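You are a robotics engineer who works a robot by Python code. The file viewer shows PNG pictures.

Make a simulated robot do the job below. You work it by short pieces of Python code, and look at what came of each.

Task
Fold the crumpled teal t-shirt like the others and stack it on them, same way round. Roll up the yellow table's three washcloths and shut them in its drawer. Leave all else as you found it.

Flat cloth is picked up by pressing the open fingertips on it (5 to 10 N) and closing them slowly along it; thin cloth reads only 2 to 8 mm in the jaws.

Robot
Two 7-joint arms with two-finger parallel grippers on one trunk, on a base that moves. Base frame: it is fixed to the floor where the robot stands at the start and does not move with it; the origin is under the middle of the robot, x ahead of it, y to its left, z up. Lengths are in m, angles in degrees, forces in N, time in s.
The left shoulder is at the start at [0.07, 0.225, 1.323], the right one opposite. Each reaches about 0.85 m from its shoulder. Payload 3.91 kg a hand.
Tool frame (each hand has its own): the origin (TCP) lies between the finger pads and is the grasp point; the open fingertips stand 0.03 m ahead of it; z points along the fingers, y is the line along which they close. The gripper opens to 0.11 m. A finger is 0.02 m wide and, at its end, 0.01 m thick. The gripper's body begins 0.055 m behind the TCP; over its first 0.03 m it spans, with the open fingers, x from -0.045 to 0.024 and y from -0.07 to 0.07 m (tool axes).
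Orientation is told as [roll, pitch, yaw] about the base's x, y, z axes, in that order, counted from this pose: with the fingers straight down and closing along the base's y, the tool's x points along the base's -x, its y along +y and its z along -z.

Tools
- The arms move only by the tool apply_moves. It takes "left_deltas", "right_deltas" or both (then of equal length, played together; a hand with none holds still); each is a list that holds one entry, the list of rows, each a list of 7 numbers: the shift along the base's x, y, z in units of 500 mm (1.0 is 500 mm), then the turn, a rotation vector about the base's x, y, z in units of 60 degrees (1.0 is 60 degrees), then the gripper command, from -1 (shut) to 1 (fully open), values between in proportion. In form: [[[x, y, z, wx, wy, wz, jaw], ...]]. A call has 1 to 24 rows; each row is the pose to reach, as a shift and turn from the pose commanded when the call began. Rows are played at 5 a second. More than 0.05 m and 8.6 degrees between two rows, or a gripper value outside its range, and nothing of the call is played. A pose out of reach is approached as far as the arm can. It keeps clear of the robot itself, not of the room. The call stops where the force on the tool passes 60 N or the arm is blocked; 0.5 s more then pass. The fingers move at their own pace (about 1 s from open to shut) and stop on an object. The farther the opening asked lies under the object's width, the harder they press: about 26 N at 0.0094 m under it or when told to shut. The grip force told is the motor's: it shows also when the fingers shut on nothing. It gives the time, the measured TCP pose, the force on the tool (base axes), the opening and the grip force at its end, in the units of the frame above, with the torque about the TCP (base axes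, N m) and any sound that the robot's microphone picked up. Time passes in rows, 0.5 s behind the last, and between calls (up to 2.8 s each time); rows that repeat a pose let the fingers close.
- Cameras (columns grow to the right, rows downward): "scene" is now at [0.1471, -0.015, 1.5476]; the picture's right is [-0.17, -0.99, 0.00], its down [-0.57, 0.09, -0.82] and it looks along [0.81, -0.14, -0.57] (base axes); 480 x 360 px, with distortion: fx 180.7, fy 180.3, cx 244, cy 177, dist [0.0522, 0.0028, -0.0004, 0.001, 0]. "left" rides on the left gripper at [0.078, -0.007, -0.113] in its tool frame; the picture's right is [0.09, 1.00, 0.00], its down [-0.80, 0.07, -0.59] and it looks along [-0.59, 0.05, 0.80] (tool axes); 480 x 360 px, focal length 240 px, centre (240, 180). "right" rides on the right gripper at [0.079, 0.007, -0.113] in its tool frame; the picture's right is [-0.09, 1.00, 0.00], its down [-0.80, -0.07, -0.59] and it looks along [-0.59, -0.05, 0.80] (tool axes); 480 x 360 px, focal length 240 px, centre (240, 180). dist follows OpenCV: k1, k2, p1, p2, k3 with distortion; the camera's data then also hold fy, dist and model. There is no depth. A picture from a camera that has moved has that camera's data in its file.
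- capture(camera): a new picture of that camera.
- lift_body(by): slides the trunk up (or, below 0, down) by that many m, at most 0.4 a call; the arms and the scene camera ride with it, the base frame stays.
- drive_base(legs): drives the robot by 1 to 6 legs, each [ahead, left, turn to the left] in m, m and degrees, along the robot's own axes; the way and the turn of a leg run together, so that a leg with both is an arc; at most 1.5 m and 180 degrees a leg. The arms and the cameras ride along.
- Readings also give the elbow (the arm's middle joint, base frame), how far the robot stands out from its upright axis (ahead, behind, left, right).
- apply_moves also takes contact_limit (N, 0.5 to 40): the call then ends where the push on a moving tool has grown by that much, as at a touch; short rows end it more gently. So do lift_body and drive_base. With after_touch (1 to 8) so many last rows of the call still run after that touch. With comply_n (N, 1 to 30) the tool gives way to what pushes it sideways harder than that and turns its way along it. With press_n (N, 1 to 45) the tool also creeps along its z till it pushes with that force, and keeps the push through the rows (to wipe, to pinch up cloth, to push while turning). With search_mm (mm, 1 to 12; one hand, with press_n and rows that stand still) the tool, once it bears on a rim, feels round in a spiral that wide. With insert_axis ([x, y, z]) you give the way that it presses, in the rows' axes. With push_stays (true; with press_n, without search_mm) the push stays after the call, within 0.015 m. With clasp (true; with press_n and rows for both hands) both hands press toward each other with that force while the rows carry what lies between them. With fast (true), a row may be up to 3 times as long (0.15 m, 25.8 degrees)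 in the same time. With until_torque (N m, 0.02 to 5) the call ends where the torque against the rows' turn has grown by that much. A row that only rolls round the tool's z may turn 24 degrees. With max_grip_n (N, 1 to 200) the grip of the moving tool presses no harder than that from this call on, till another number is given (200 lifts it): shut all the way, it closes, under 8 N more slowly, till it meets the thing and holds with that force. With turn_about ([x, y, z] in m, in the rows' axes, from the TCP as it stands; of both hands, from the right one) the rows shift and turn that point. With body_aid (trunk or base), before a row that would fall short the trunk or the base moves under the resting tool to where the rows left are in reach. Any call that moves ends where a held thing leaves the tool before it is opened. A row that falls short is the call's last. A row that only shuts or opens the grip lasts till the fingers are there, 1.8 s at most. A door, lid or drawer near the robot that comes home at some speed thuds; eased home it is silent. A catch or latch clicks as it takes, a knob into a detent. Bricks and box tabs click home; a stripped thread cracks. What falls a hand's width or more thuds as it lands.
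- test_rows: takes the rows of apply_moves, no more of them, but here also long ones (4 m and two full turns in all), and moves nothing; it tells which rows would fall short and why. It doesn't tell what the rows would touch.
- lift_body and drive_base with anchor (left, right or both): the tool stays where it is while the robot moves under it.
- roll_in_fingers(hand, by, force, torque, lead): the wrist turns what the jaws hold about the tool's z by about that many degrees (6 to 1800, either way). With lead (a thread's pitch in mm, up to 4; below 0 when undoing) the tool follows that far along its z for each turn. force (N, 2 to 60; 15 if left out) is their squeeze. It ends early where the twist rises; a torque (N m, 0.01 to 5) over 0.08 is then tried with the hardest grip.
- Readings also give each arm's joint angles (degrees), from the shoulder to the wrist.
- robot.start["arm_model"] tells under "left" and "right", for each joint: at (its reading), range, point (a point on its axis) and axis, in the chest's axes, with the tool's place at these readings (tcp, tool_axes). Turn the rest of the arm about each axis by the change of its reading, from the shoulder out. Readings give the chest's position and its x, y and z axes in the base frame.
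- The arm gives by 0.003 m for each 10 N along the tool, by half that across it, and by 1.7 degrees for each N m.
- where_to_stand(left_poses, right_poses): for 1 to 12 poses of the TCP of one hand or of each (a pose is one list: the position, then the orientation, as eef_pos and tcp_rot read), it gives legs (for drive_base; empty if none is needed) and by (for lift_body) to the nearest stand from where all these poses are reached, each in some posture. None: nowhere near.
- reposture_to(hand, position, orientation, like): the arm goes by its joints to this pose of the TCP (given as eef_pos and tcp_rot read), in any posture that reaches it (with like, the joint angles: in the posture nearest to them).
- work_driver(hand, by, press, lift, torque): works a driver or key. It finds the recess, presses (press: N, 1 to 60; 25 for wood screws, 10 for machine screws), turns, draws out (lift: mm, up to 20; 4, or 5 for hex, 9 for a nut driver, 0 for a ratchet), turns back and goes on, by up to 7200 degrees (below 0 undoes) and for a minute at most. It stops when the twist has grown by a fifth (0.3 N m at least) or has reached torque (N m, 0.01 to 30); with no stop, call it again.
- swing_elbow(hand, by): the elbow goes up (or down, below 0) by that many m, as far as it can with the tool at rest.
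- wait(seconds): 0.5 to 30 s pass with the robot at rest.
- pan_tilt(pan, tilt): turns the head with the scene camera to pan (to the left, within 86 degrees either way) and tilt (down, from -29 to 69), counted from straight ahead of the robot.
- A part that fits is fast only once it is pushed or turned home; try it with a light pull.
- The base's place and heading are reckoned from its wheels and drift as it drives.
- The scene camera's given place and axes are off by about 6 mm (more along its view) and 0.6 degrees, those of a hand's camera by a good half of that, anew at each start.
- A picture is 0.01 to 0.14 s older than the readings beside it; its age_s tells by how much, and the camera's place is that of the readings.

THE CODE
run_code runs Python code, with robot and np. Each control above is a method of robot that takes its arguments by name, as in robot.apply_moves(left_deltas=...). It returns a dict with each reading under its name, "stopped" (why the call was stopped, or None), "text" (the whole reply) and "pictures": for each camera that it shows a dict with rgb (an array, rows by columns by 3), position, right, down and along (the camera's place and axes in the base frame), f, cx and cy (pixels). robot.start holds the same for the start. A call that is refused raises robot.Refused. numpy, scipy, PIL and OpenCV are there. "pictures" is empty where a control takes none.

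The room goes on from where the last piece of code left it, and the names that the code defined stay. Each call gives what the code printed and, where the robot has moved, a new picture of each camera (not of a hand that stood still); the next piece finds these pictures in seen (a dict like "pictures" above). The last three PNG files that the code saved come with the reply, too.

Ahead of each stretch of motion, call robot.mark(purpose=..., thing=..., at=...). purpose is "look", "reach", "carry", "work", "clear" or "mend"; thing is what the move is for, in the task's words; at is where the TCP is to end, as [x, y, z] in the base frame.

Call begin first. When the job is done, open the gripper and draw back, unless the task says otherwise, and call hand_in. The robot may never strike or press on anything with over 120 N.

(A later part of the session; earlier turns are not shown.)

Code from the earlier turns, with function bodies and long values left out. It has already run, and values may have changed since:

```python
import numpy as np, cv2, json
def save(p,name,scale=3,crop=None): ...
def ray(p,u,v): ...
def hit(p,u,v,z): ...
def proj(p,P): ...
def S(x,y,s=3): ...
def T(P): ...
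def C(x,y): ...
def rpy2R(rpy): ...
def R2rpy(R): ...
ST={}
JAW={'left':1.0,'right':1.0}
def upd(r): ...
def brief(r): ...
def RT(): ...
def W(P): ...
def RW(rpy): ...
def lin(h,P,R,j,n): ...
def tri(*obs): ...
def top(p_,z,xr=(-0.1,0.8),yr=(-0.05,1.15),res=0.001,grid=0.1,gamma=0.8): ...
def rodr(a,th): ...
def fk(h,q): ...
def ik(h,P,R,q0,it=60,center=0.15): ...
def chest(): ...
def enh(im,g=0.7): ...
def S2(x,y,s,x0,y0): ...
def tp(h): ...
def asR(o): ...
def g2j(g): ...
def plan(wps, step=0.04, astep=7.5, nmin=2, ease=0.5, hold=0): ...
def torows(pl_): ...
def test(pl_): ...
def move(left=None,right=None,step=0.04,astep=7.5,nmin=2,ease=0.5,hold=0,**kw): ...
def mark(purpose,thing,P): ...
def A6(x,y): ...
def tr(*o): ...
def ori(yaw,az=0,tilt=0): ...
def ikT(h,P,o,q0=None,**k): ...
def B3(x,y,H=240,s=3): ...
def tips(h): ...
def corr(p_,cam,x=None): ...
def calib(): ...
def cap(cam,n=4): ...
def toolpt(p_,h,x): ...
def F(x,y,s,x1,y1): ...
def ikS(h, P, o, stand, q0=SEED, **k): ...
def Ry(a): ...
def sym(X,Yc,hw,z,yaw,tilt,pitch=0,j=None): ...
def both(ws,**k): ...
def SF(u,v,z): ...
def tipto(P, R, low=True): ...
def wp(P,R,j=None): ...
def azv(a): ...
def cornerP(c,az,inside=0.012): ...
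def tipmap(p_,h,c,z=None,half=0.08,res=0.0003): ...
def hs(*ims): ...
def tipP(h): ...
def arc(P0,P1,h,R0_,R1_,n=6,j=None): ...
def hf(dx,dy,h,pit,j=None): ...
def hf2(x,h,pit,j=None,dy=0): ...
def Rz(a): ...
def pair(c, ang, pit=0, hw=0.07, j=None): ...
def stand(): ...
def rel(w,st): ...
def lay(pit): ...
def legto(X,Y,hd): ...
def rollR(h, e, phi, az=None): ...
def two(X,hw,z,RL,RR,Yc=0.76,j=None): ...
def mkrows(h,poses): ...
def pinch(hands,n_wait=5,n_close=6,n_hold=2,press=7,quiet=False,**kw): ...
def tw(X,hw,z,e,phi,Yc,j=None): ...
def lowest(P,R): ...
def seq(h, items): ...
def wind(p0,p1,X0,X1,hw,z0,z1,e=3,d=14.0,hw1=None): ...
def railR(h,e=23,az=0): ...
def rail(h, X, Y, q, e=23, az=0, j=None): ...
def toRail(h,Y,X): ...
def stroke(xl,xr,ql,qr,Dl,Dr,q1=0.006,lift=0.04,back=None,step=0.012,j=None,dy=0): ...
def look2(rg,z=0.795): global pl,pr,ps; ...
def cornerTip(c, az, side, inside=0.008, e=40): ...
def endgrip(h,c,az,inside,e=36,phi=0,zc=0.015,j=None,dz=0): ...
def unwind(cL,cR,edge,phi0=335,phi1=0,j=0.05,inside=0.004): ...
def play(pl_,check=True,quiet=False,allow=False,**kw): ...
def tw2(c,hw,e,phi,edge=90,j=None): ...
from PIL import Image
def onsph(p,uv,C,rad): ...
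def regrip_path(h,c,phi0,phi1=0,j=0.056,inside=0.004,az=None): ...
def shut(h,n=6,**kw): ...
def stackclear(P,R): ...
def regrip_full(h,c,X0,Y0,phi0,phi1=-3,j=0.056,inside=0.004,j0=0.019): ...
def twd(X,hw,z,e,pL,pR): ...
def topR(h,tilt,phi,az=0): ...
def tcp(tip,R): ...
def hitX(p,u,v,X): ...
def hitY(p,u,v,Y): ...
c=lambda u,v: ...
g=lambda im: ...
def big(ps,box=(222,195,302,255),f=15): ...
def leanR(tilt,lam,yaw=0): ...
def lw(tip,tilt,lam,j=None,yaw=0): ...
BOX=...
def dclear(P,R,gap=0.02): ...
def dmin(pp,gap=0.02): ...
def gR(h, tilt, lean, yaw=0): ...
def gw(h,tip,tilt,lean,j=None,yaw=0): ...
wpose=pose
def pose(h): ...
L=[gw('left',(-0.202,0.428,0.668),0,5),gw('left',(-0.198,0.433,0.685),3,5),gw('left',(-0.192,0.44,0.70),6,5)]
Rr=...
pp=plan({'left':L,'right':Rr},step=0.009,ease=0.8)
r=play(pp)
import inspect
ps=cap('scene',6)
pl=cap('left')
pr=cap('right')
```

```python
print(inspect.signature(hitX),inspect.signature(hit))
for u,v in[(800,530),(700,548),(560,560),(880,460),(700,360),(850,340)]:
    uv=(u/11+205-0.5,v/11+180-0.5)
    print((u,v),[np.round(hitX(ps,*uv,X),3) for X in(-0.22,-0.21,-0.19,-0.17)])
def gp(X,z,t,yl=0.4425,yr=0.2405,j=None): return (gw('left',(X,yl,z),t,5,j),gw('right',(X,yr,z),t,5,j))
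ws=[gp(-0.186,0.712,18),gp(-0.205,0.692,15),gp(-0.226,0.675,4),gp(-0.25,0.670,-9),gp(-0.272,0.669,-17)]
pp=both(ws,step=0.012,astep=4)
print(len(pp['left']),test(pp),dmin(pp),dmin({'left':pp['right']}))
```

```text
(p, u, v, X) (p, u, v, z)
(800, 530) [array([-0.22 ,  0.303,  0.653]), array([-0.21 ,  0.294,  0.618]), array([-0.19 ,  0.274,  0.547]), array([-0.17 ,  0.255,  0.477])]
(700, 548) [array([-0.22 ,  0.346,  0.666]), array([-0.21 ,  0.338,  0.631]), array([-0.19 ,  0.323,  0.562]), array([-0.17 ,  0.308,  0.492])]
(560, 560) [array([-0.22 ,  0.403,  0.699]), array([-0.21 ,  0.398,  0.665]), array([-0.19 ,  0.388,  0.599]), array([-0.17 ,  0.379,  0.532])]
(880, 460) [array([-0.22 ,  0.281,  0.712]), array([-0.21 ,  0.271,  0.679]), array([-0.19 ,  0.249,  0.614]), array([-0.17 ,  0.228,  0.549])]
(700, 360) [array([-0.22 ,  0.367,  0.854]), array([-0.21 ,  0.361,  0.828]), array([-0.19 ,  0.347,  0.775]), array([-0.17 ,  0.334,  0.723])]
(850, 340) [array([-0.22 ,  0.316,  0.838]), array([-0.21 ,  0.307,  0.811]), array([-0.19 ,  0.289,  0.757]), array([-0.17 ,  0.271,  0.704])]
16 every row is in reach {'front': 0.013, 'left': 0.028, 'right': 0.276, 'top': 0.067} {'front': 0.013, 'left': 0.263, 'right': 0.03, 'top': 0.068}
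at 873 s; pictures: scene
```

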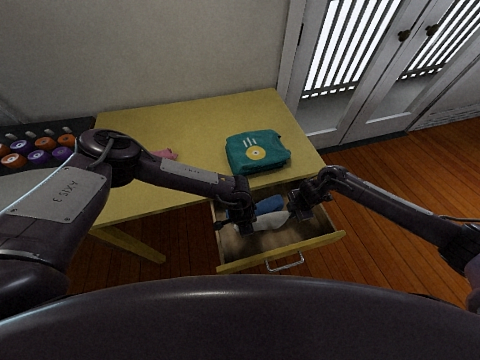

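```python
mark('carry','grey washcloth',(-0.272,0.34,0.70))
r=play(both([gp(-0.188,0.716,22)],step=0.012,astep=4,hold=2))
ps=cap('scene',6);pl=cap('left');pr=cap('right')
hs(cv2.resize(pl['rgb'],None,fx=2,fy=2,interpolation=cv2.INTER_CUBIC),cv2.resize(pr['rgb'],None,fx=2,fy=2,interpolation=cv2.INTER_CUBIC)).save('h.png')
big(ps,(205,180,335,265),11).save('b.png')
```

```text
t=874.5 stop=None
 l pos=[-0.2    0.444  0.744] rot=[ 22.1  -5.  -90. ] F=[ 2.6 -4.6  0.2] gap=0.0194 gf=12.0 q=[  76    4 -123   99  -61  -41  111] elb=[-0.15  0.67  1.14]
 r pos=[-0.199  0.239  0.744] rot=[-22.2  -5.2  90.4] F=[-0.9  2.3 -0.7] gap=0.0156 gf=11.6 q=[ 26  58 -62 108 -40 -36   2] elb=[-0.53  0.05  1.07]
  | left joints allow a turn about the tool's z of: [300.0, -270.0]
  | right joints allow a turn about the tool's z of: [260.0, -190.0]
at 875 s; pictures: scene, right, left, h.png, b.png
```

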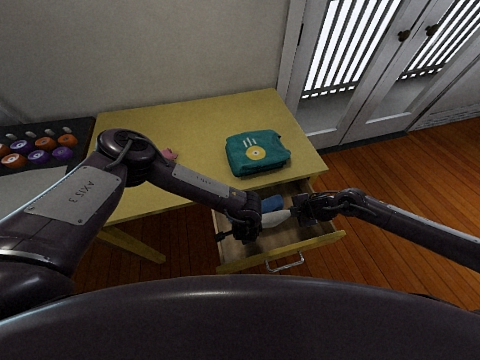

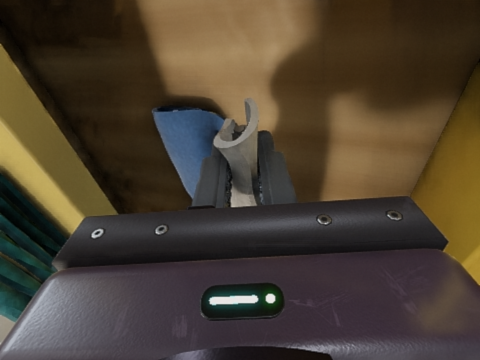

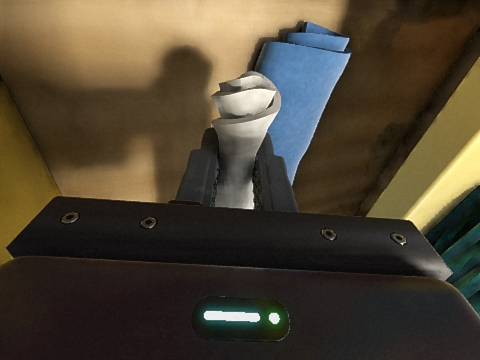

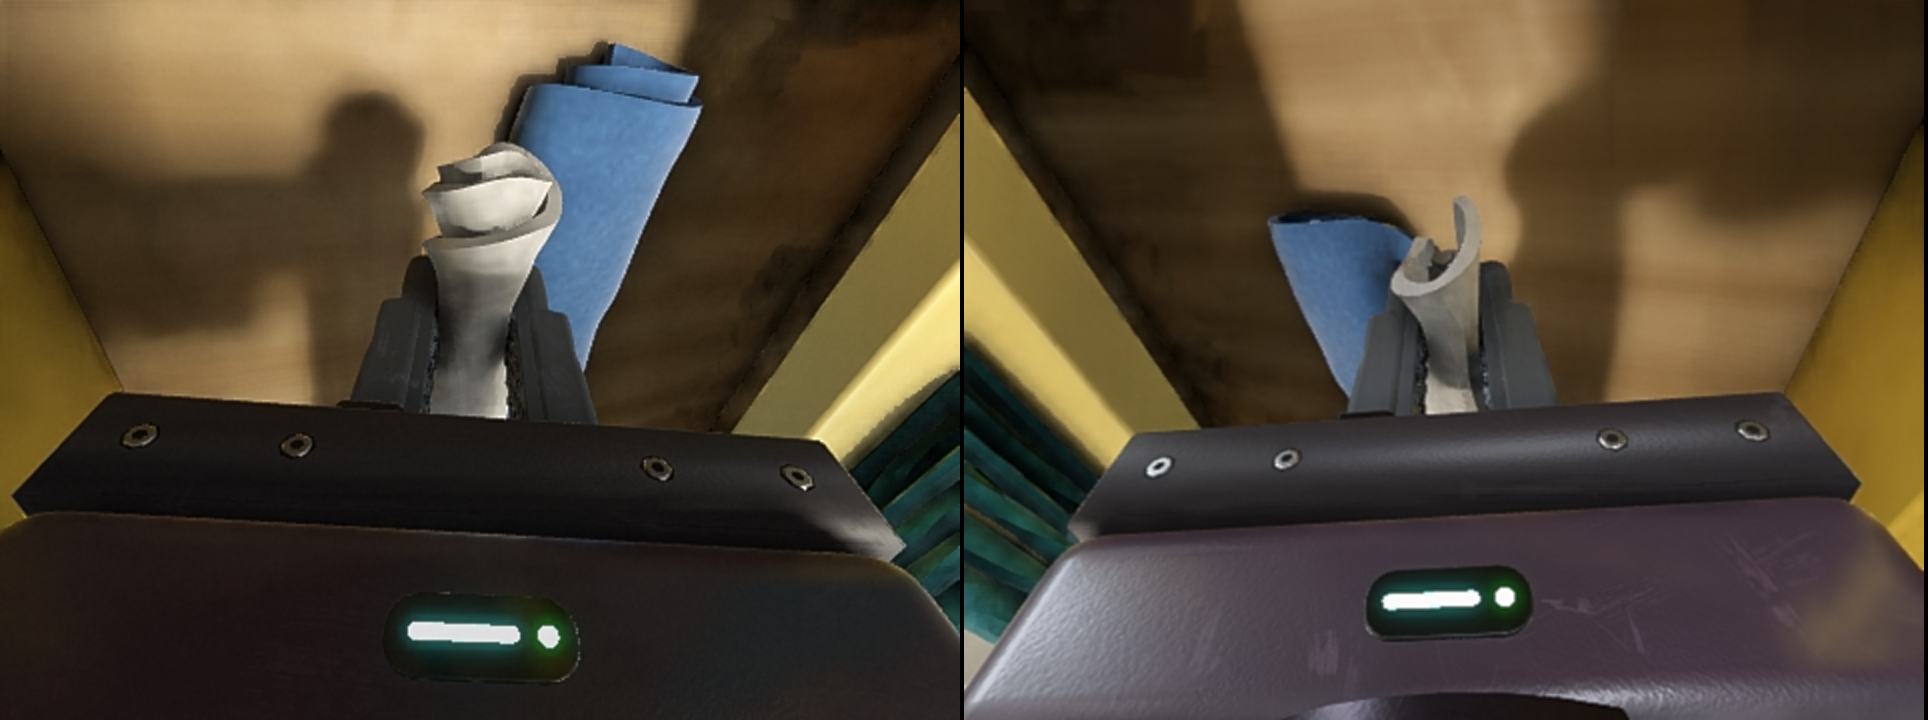

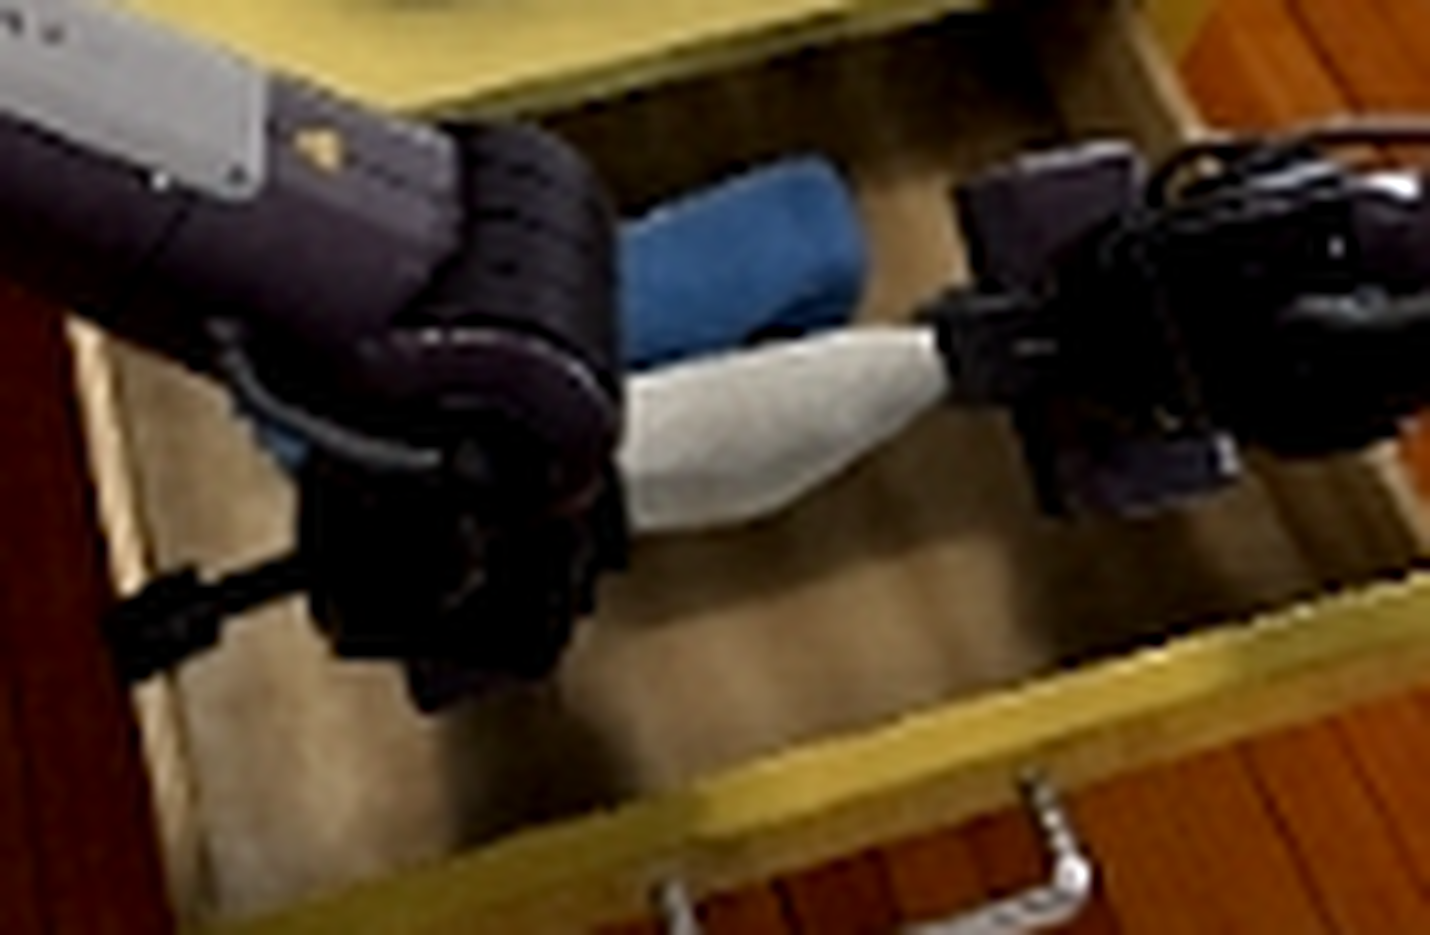

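```python
ws=[gp(-0.193,0.698,20),gp(-0.215,0.685,12),gp(-0.242,0.674,-3),gp(-0.272,0.668,-17,0.441,0.242)]
pp=both(ws,step=0.012,astep=4,hold=1)
print(len(pp['left']),dmin(pp),dmin({'left':pp['right']}))
r=play(pp)
ps=cap('scene',6);pl=cap('left');pr=cap('right')
hs(cv2.resize(pl['rgb'],None,fx=2,fy=2,interpolation=cv2.INTER_CUBIC),cv2.resize(pr['rgb'],None,fx=2,fy=2,interpolation=cv2.INTER_CUBIC)).save('h.png')
big(ps,(205,180,335,265),11).save('b.png')
```

```text
13 {'front': 0.011, 'left': 0.027, 'right': 0.274, 'top': 0.09} {'front': 0.011, 'left': 0.261, 'right': 0.03, 'top': 0.09}
t=877.4 stop=None
 l pos=[-0.263  0.444  0.697] rot=[-16.8  -5.  -90. ] F=[1.9 1.1 2.7] gap=0.0160 gf=11.9 q=[  69   10 -119   86  -51   -1   89] elb=[-0.15  0.7   1.11]
 r pos=[-0.262  0.238  0.697] rot=[16.8 -4.8 89.9] F=[1.  1.9 4.3] gap=0.0153 gf=12.4 q=[ 44  39 -75  80 -82 -21  20] elb=[-0.43  0.09  1.05]
  | left joints allow a turn about the tool's z of: [280.0, -100.0]
  | right joints allow a turn about the tool's z of: [150.0, -200.0]
at 877 s; pictures: scene, right, left, h.png, b.png
```

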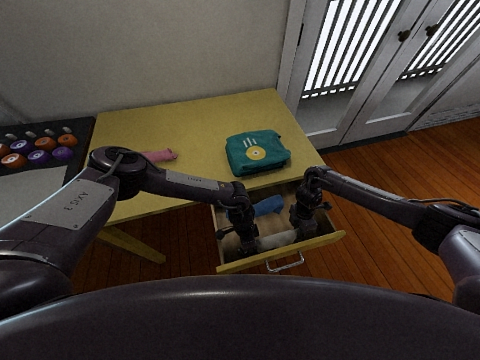

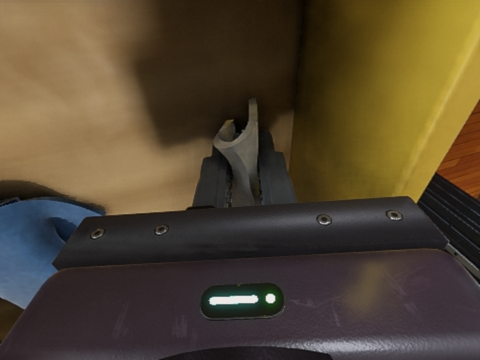

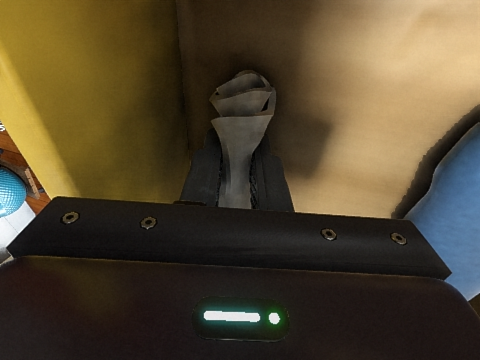

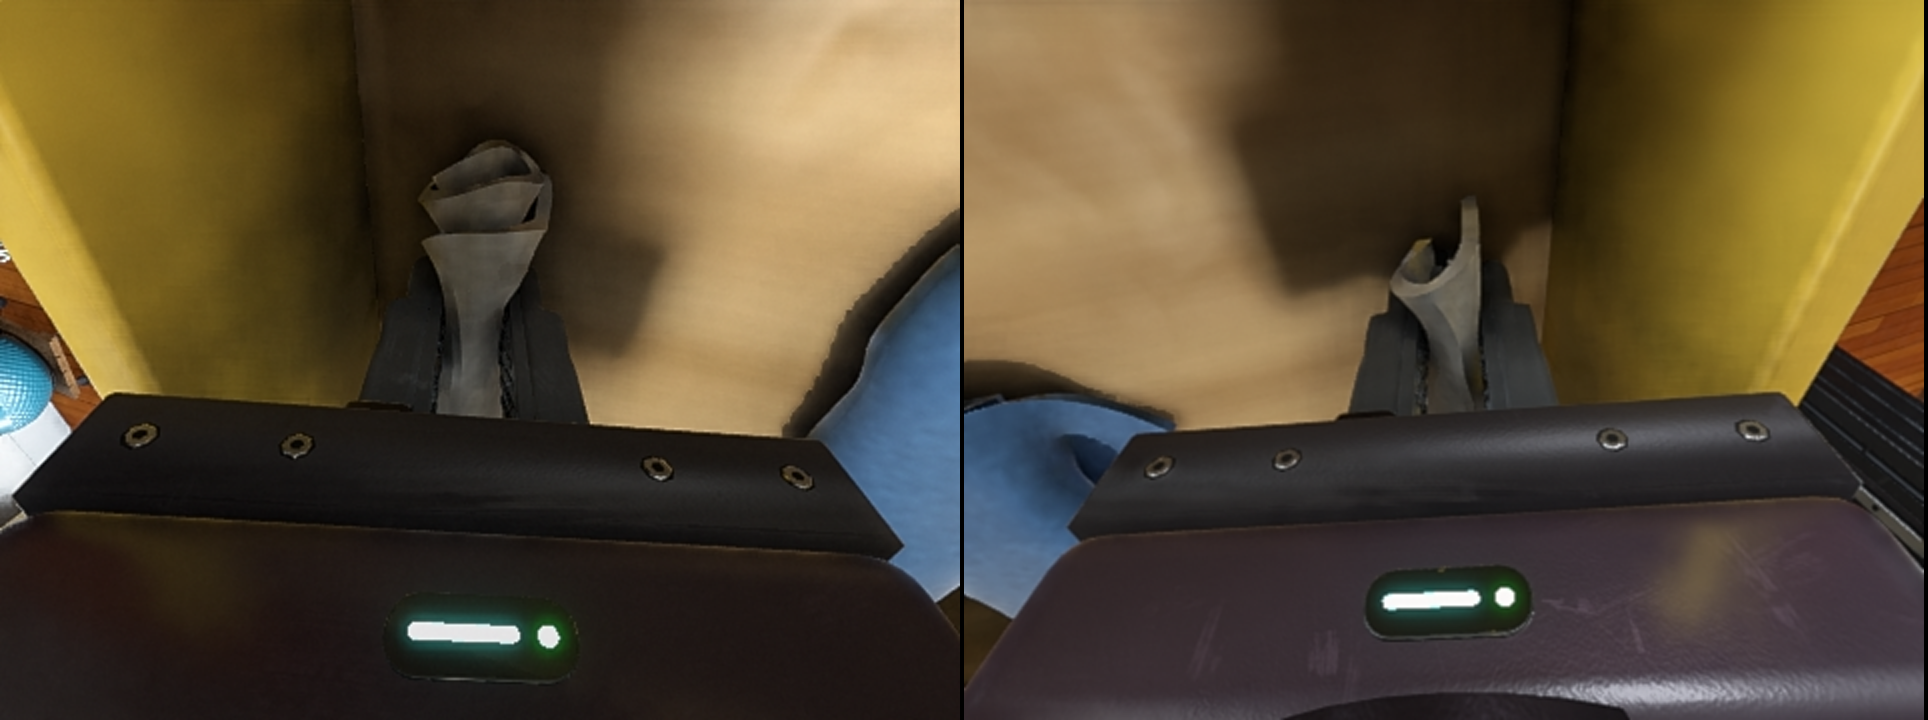

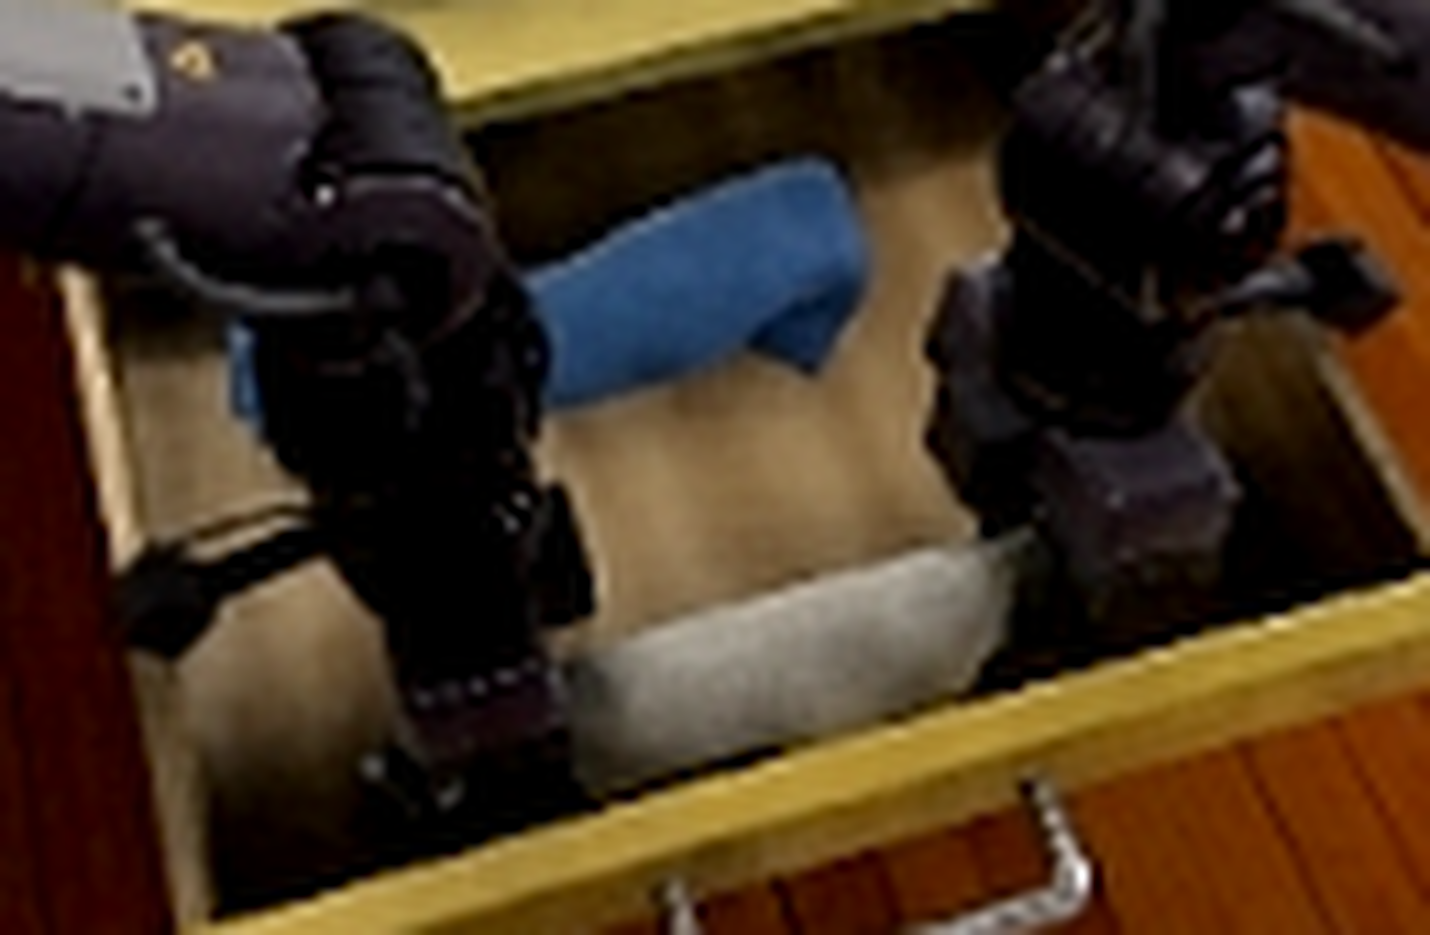

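```python
mark('clear','grey washcloth',(-0.235,0.34,0.80))
ws=[gp(-0.2735,0.669,-16,0.4405,0.2425,g2j(0.03)),gp(-0.275,0.671,-15,0.440,0.243,g2j(0.05))]
pp=both(ws,step=0.012,astep=4,nmin=4,hold=3,ease=0)
ws2=[gp(-0.270,0.70,-15,0.440,0.243,g2j(0.056)),gp(-0.245,0.785,-5,0.45,0.235,g2j(0.07))]
print(dmin(pp,0.05),dmin({'left':pp['right']},0.05))
r=play(pp,max_grip_n=14)
if min(r['left_finger_gap'],r['right_finger_gap'])>0.044:
    pp=both(ws2,step=0.022,astep=5);print(dmin(pp,0.056),dmin({'left':pp['right']},0.056))
    r=play(pp)
ps=cap('scene',6);pl=cap('left');pr=cap('right')
hs(cv2.resize(g(pl['rgb']),None,fx=2,fy=2,interpolation=cv2.INTER_CUBIC),cv2.resize(g(pr['rgb']),None,fx=2,fy=2,interpolation=cv2.INTER_CUBIC)).save('h.png')
big(ps,(205,180,335,265),11).save('b.png')
```

```text
{'front': 0.007, 'left': 0.028, 'right': 0.274, 'top': 0.105} {'front': 0.007, 'left': 0.261, 'right': 0.031, 'top': 0.105}
t=878.9 stop=None
 l pos=[-0.268  0.443  0.699] rot=[-15.   -4.7 -90.2] F=[ 0.3  2.  -0.5] gap=0.0503 gf=0.0 q=[  70   10 -119   88  -51   -4   91] elb=[-0.15  0.7   1.11]
 r pos=[-0.268  0.24   0.699] rot=[15.4 -4.9 90. ] F=[-0.7 -1.   2. ] gap=0.0500 gf=0.0 q=[ 48  42 -82  84 -78 -18  23] elb=[-0.42  0.08  1.07]
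  | left joints allow a turn about the tool's z of: [280.0, -100.0]
  | right joints allow a turn about the tool's z of: [150.0, -220.0]
{'front': 0.006, 'left': 0.045, 'right': 0.274, 'top': 0.106} {'front': 0.006, 'left': 0.261, 'right': 0.047, 'top': 0.106}
t=881.0 stop=None
 l pos=[-0.242  0.453  0.815] rot=[ -5.1  -5.2 -89.6] F=[-0.1 -0.6 -0.2] gap=0.0683 gf=0.1 q=[  84   16 -113  109  -61  -10  105] elb=[-0.13  0.73  1.19]
 r pos=[-0.243  0.233  0.815] rot=[ 4.8 -5.  90. ] F=[-1.6  0.5  0.1] gap=0.0711 gf=0.0 q=[ 72  54 -96 108 -74 -10  37] elb=[-0.43  0.04  1.16]
  | left joints allow a turn about the tool's z of: [300.0, -70.0]
  | right joints allow a turn about the tool's z of: [140.0, -210.0]
at 881 s; pictures: scene, right, left, h.png, b.png
```

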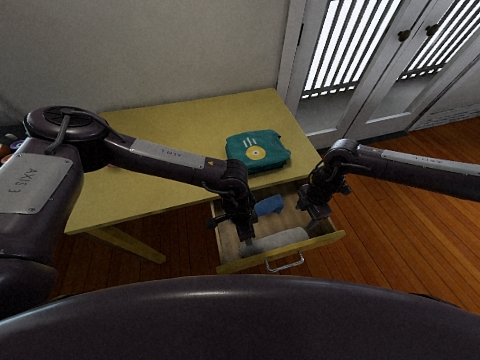

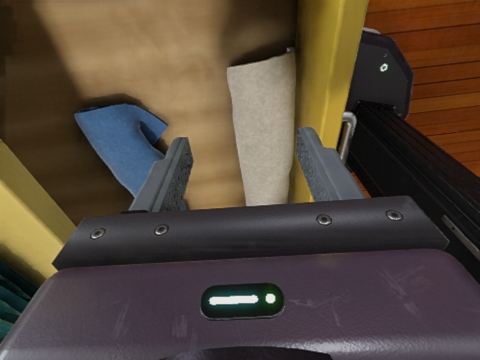

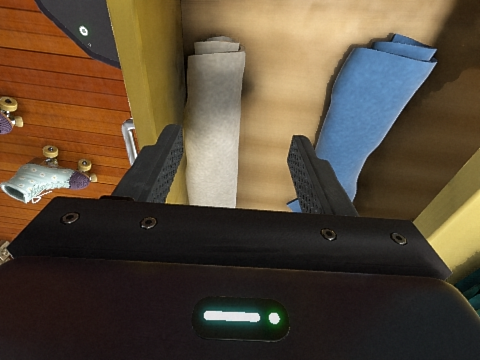

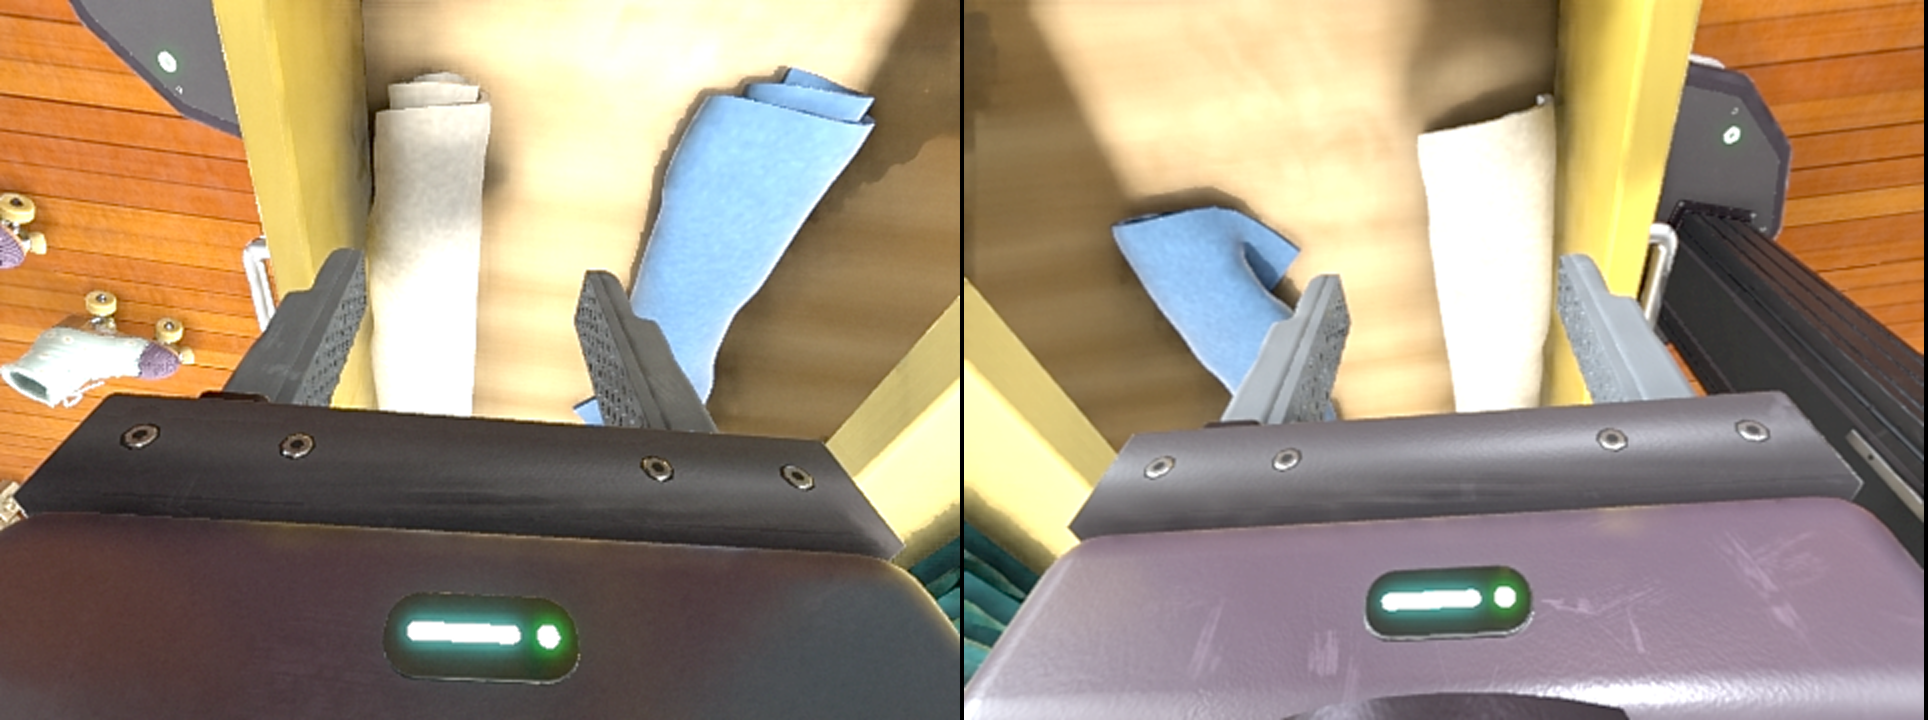

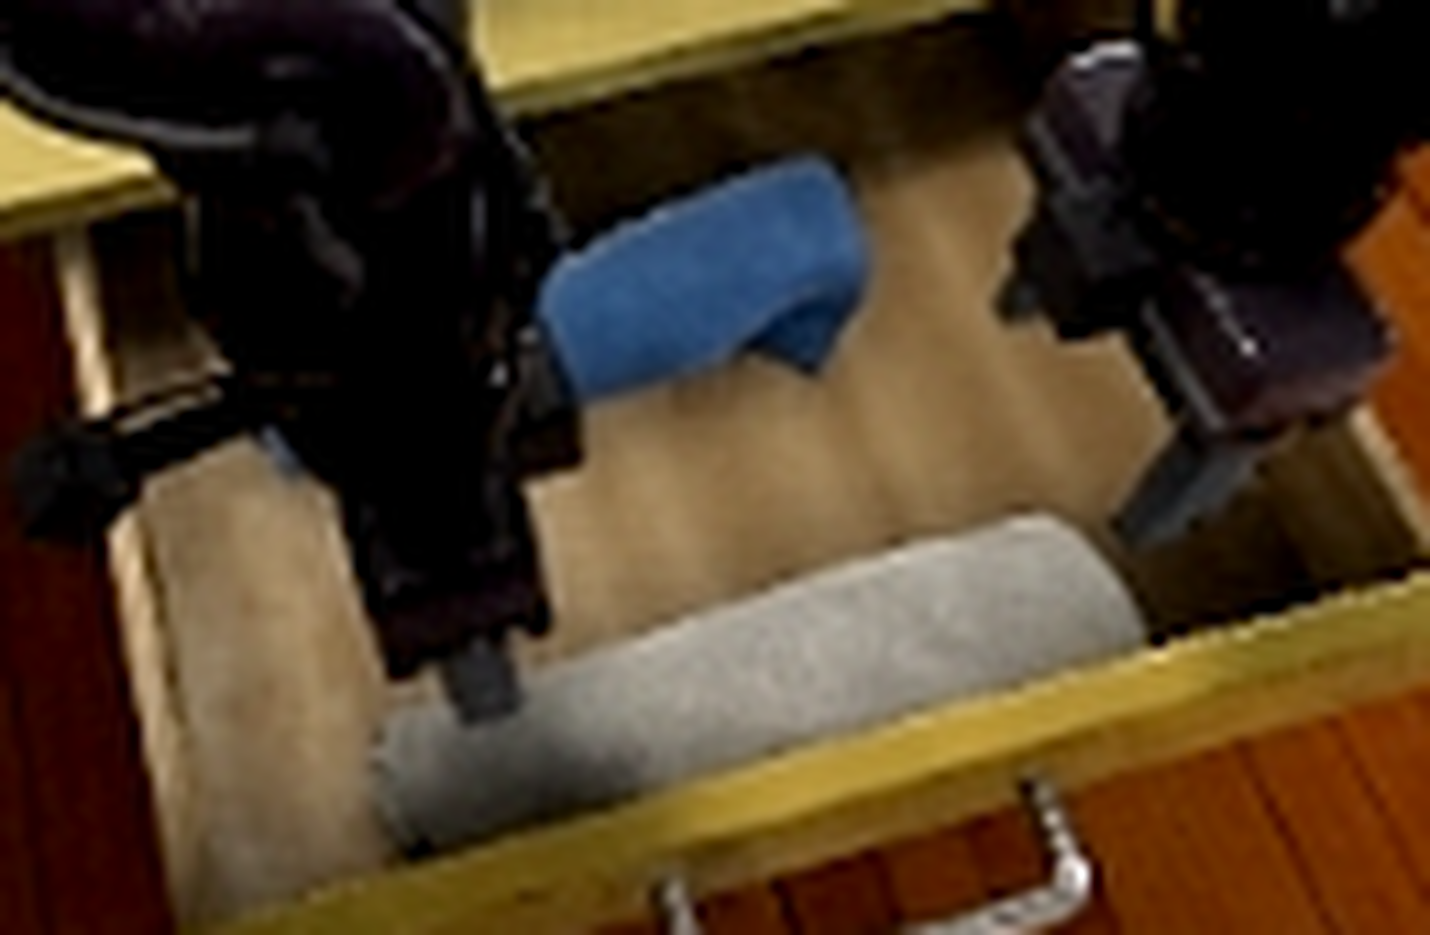

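```python
a=top(pl,0.675,(-0.34,-0.04),(0.15,0.56),0.0006,0.05);b=top(pr,0.675,(-0.34,-0.04),(0.15,0.56),0.0006,0.05);c=top(ps,0.675,(-0.34,-0.04),(0.15,0.56),0.0006,0.05,0.6)
hs(a,b,c).save('m.png')
```

```text
at 881 s; pictures: none, as the robot has not moved
```

View m.png

```text
The path m.png is not an absolute path, it should start with `/`. Maybe you meant /m.png?
```

```python
import os;print(os.getcwd())
hs(a,b,c).save('m2.png')
```

```text
/workdir/runs/start0
at 881 s; pictures: none, as the robot has not moved
```

View /workdir/runs/start0/m2.png

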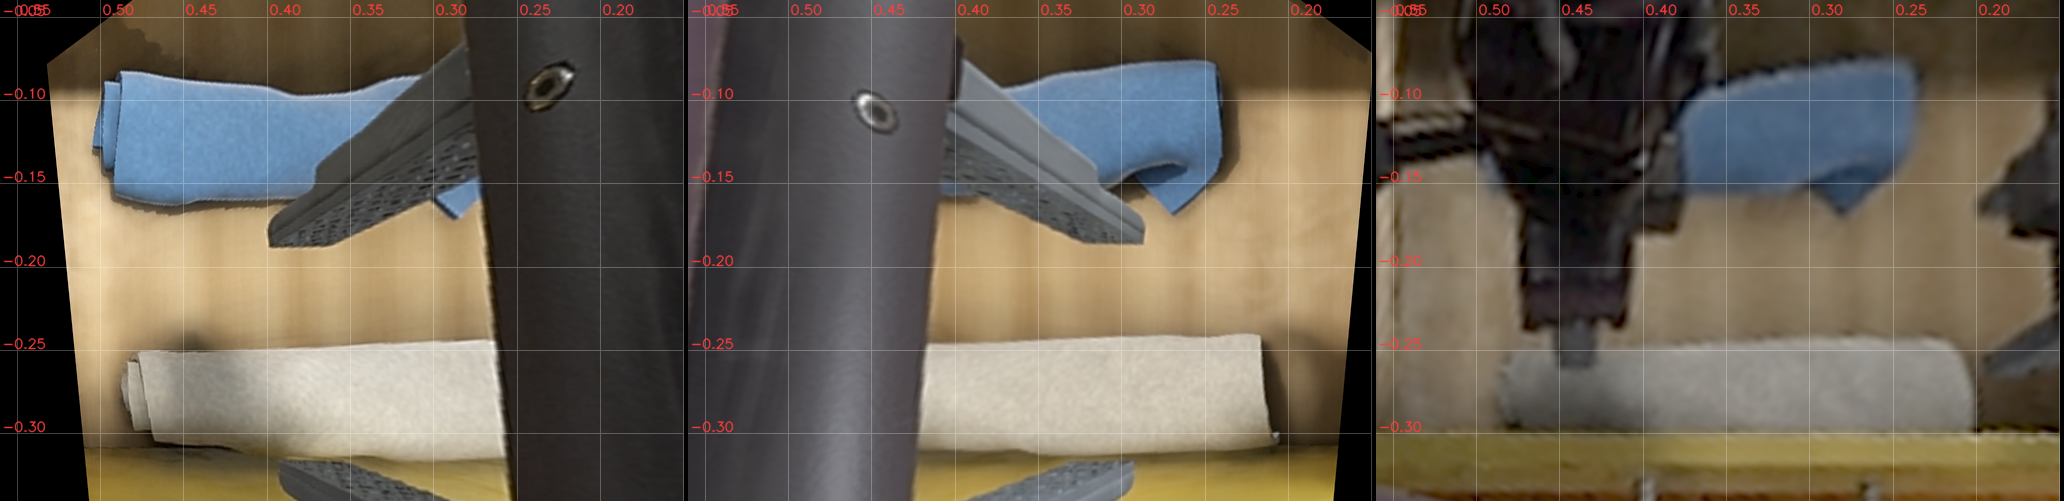

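```python
pr=cap('right',8);pl=cap('left',8)
a=cv2.resize(g(pr['rgb'][80:215,60:210]),None,fx=7,fy=7,interpolation=cv2.INTER_LANCZOS4)
b=cv2.resize(g(pl['rgb'][20:215,280:450]),None,fx=5,fy=5,interpolation=cv2.INTER_LANCZOS4)
hs(a,b).save('z.png')
Lp=[wpose(gw('left',(0.20,0.885,0.795),35,5)),wpose(gw('left',(-0.19,0.43,0.70),10,5)),wpose(gw('left',(-0.21,0.43,0.668),-10,5))]
Rp=[wpose(gw('right',(0.188,0.715,0.795),35,5)),wpose(gw('right',(-0.19,0.26,0.70),10,5)),wpose(gw('right',(-0.21,0.26,0.668),-10,5))]
print(robot.where_to_stand(left_poses=Lp,right_poses=Rp)['text'])
```

```text
legs: [[0.075, 0.15, 0.0]]
by: -0.2
at 881 s; pictures: scene, z.png
```

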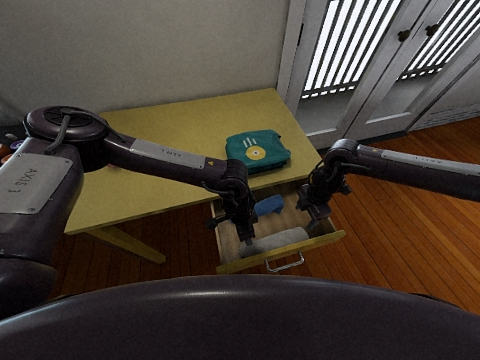

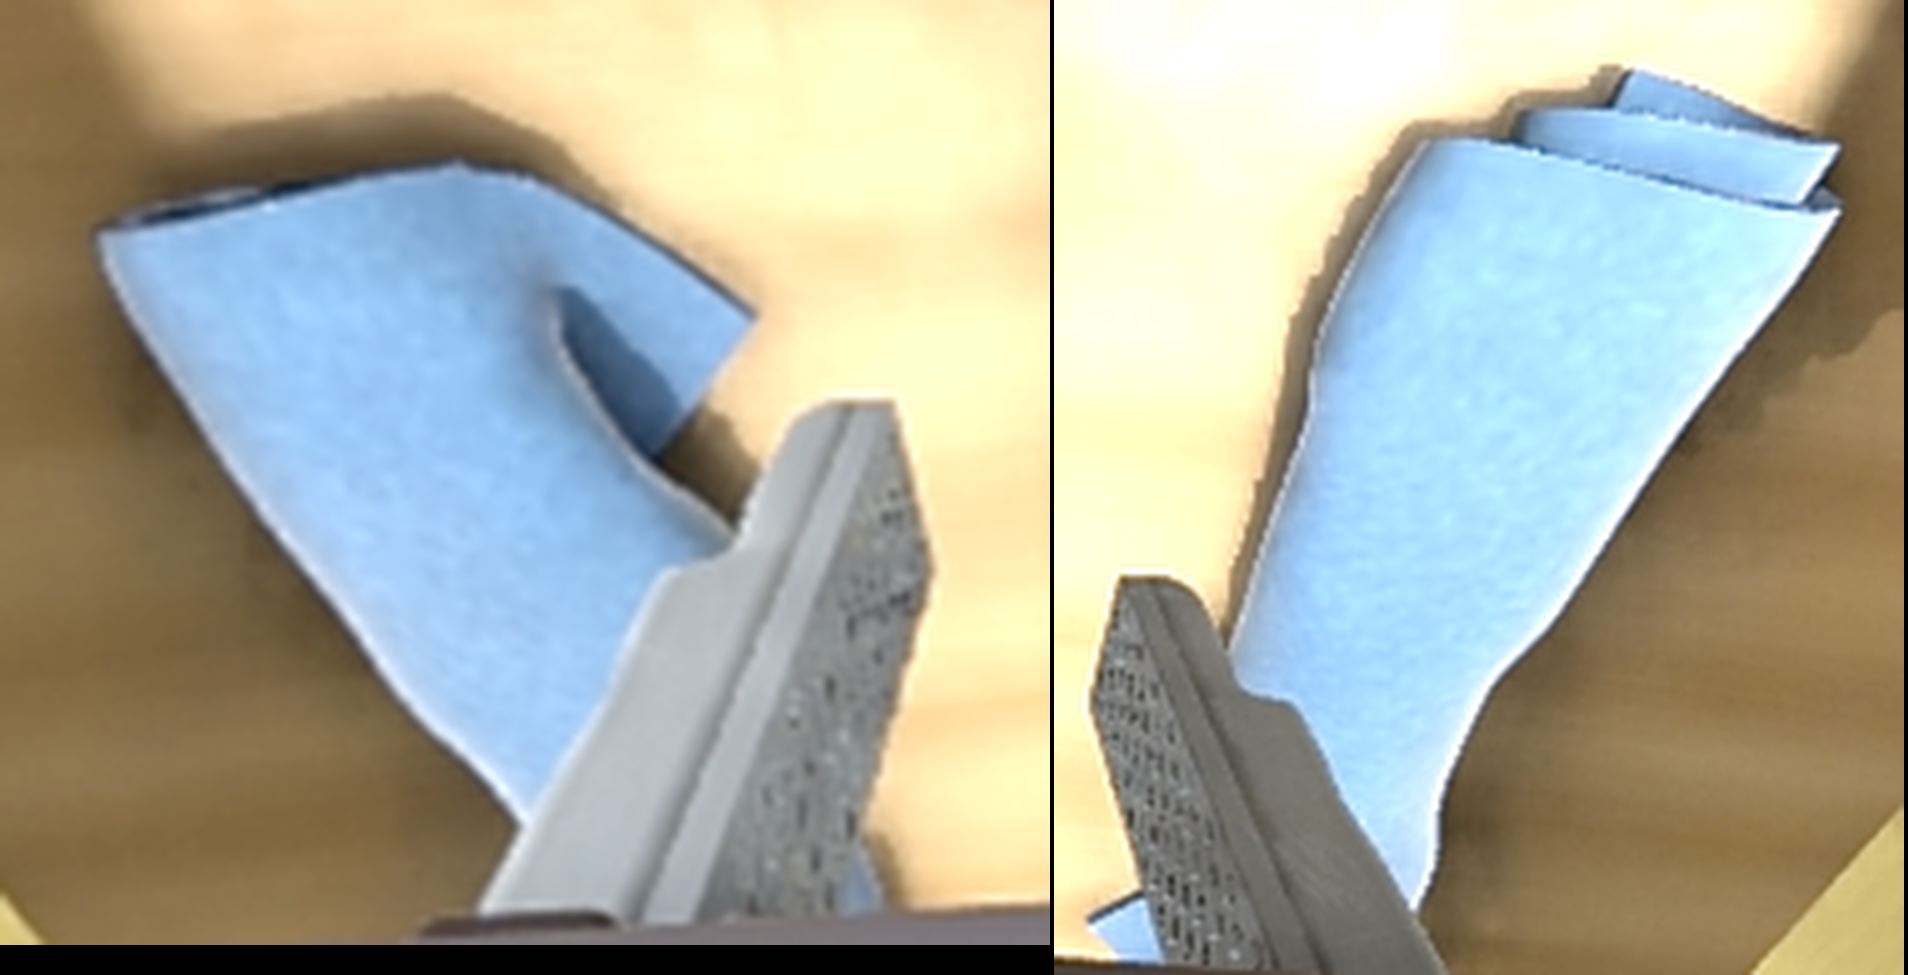

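```python
qL=np.array(ST['left_joint angles']);qR=np.array(ST['right_joint angles'])
PL=[gw('left',(0.20,0.885,0.795),35,5),gw('left',(-0.185,0.43,0.73),10,5),gw('left',(-0.21,0.43,0.668),-12,5)]
PR=[gw('right',(0.188,0.715,0.795),35,5),gw('right',(-0.185,0.26,0.73),10,5),gw('right',(-0.21,0.26,0.668),-12,5)]
for st in[(-0.44,0.665,1.12,-15),(-0.44,0.6,1.15,-5),(-0.46,0.6,1.12,0),(-0.42,0.66,1.15,-10),(-0.45,0.56,1.15,5),(-0.40,0.70,1.15,-20)]:
    print(st)
    for w in PL: print('  L',ikS('left',w[0],w[1],st,qL))
    for w in PR: print('  R',ikS('right',w[0],w[1],st,qR))
```

```text
(-0.44, 0.665, 1.12, -15)
  L [ 74  76 -87 106 -48 -26  36] e=0.000 m=36 elb=[-0.16  1.12  1.1 ]
  L [  88  -19 -108   90  -75  -13  125] e=0.000 m=3 elb=[-0.08  0.68  1.11]
  L [  72  -11 -104   79  -68   -5  103] e=0.000 m=12 elb=[-0.07  0.72  1.02]
  R [ 71 -14 -78  53 -55 -44  30] e=0.000 m=9 elb=[-0.15  0.45  1.03]
  R [ 58  89 -80 124 -61 -11  17] e=0.000 m=19 elb=[-0.49  0.13  1.11]
  R [  73   68 -102  105  -74   -4   20] e=0.000 m=9 elb=[-0.39  0.14  1.08]
(-0.44, 0.6, 1.15, -5)
  L [ 71  65 -87  94 -42 -21  24] e=0.000 m=41 elb=[-0.2   1.07  1.11]
  L [  81  -17 -109   95  -75  -21  118] e=0.000 m=5 elb=[-0.09  0.69  1.1 ]
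  L [  66  -10 -106   81  -69  -10   94] e=0.000 m=13 elb=[-0.1   0.73  1.03]
  R [ 67 -11 -77  51 -52 -49  32] e=0.000 m=11 elb=[-0.12  0.42  1.04]
  R [ 45  96 -82 133 -47 -21  23] e=0.000 m=10 elb=[-0.43  0.07  1.16]
  R [ 54  75 -91 114 -68 -12  29] e=0.000 m=16 elb=[-0.34  0.08  1.09]
(-0.46, 0.6, 1.12, 0)
  L [ 77  55 -88  86 -47 -19  24] e=0.000 m=36 elb=[-0.21  1.06  1.08]
  L [  87  -20 -107   94  -73  -15  115] e=0.000 m=2 elb=[-0.12  0.7   1.1 ]
  L [  72  -15 -106   79  -69   -3   93] e=0.000 m=8 elb=[-0.12  0.73  1.03]
  R [ 74  -6 -79  53 -59 -44  42] e=0.000 m=17 elb=[-0.11  0.42  1.04]
  R [ 48 104 -82 137 -49 -16  26] e=0.000 m=7 elb=[-0.43  0.08  1.16]
  R [ 53  83 -87 118 -70  -8  31] e=0.000 m=14 elb=[-0.35  0.08  1.09]
(-0.42, 0.66, 1.15, -10)
  L [ 70  70 -87 104 -44 -29  33] e=0.000 m=39 elb=[-0.15  1.12  1.11]
  L [  76  -22 -106   84  -79  -23  119] e=0.012 m=1 elb=[-0.08  0.7   1.08]
  L [  62  -16 -102   72  -71  -12   95] e=0.000 m=7 elb=[-0.09  0.73  1.02]
  R [ 68  -5 -81  63 -55 -47  37] e=0.000 m=18 elb=[-0.11  0.42  1.04]
  R [ 47  98 -82 127 -47 -13  13] e=0.000 m=16 elb=[-0.46  0.13  1.17]
  R [ 56  77 -91 108 -69  -9  18] e=0.000 m=15 elb=[-0.37  0.13  1.1 ]
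(-0.45, 0.56, 1.15, 5)
  L [ 74  50 -87  79 -43 -16  17] e=0.000 m=40 elb=[-0.22  1.02  1.09]
  L [  80  -17 -109   97  -74  -23  110] e=0.000 m=5 elb=[-0.12  0.71  1.09]
  L [  66  -12 -107   81  -70   -9   87] e=0.000 m=10 elb=[-0.14  0.73  1.03]
  R [ 69  -5 -78  52 -55 -49  41] e=0.000 m=17 elb=[-0.09  0.41  1.05]
  R [ 38 104 -86 139 -36 -25  27] e=0.000 m=4 elb=[-0.37  0.04  1.19]
  R [ 42  83 -85 121 -61 -14  36] e=0.000 m=22 elb=[-0.3   0.05  1.11]
(-0.4, 0.7, 1.15, -20)
  L [ 67  83 -88 116 -42 -34  41] e=0.000 m=28 elb=[-0.11  1.15  1.13]
  L [  77  -22 -106   81  -79  -21  126] e=0.009 m=1 elb=[-0.06  0.68  1.08]
  L [  62  -13 -100   71  -70  -14  102] e=0.000 m=9 elb=[-0.06  0.72  1.01]
  R [ 66  -9 -81  64 -53 -46  30] e=0.000 m=13 elb=[-0.14  0.44  1.04]
  R [ 53  88 -81 119 -55 -10   6] e=0.000 m=25 elb=[-0.49  0.18  1.13]
  R [  67   67 -100   99  -72   -6   11] e=0.000 m=12 elb=[-0.39  0.17  1.09]
at 881 s; pictures: none, as the robot has not moved
```

```python
def dclear(P,R,gap=0.02):
    w=max(0.062,gap/2+0.016)
    pts=[(np.array([x,y,z]),0) for x in(-0.045,-0.01,0.024) for y in np.linspace(-w,w,8) for z in(-0.055,-0.07,-0.085)]+[(np.array([0.085,0,-0.113]),0.025)]+[(np.array([0,0,-z]),0.05) for z in(0.12,0.16,0.2)]
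    pts+=[(np.array([x,s*(gap/2+t),z]),0) for x in(-.01,.01) for s in(-1,1) for z,t in((0.03,0.01),(0.0,0.016),(-0.03,0.02))]
    return {k:round(float(min(np.linalg.norm(np.maximum(0,np.maximum(np.array(lo)-(P+R@q),(P+R@q)-np.array(hi))))-rad for q,rad in pts)),3) for k,(lo,hi) in BOX.items()}
j=g2j(0.078)
wl=[gw('left',(-0.215,0.55,0.84),5,5,g2j(0.075)),gw('left',(-0.16,0.65,0.88),18,5,g2j(0.08)),gw('left',(-0.12,0.70,0.895),25,5,g2j(0.08))]
wr=[gw('right',(-0.185,0.285,0.755),8,7,j),gw('right',(-0.135,0.32,0.722),15,8,j),gw('right',(-0.124,0.325,0.70),14,8,j)]
pp=plan({'left':wl,'right':wr},step=0.035,astep=6)
print(len(pp['left']),test(pp),dmin({'left':pp['right']},0.078),dmin(pp,0.078))
mark('mend','blue washcloth',wr[-1][0])
r=play(pp)
pr=cap('right');pl=cap('left');ps=cap('scene')
hs(cv2.resize(g(pr['rgb']),None,fx=2,fy=2,interpolation=cv2.INTER_CUBIC),tipmap(pr,'right',(-0.13,0.31),0.675,0.09)).save('h.png')
```

```text
9 every row is in reach {'front': 0.044, 'left': 0.185, 'right': 0.099, 'top': 0.013} {'front': 0.053, 'left': 0.076, 'right': 0.334, 'top': 0.117}
t=884.1 stop=None
 l pos=[-0.133  0.702  0.922] rot=[ 24.7  -5.  -90.1] F=[ 2.4  0.3 -0.6] gap=0.0802 gf=0.0 q=[ 106   80 -123  142  -64  -34   71] elb=[-0.28  1.    1.23]
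 r pos=[-0.131  0.321  0.729] rot=[-13.8  -8.1  90.2] F=[-2.6  0.2  1.3] gap=0.0779 gf=0.1 q=[ 61  37 -97  90 -47 -23  28] elb=[-0.38  0.09  1.1 ]
  | left joints allow a turn about the tool's z of: [240.0, -100.0]
  | right joints allow a turn about the tool's z of: [260.0, -230.0]
at 884 s; pictures: scene, right, left, h.png
```

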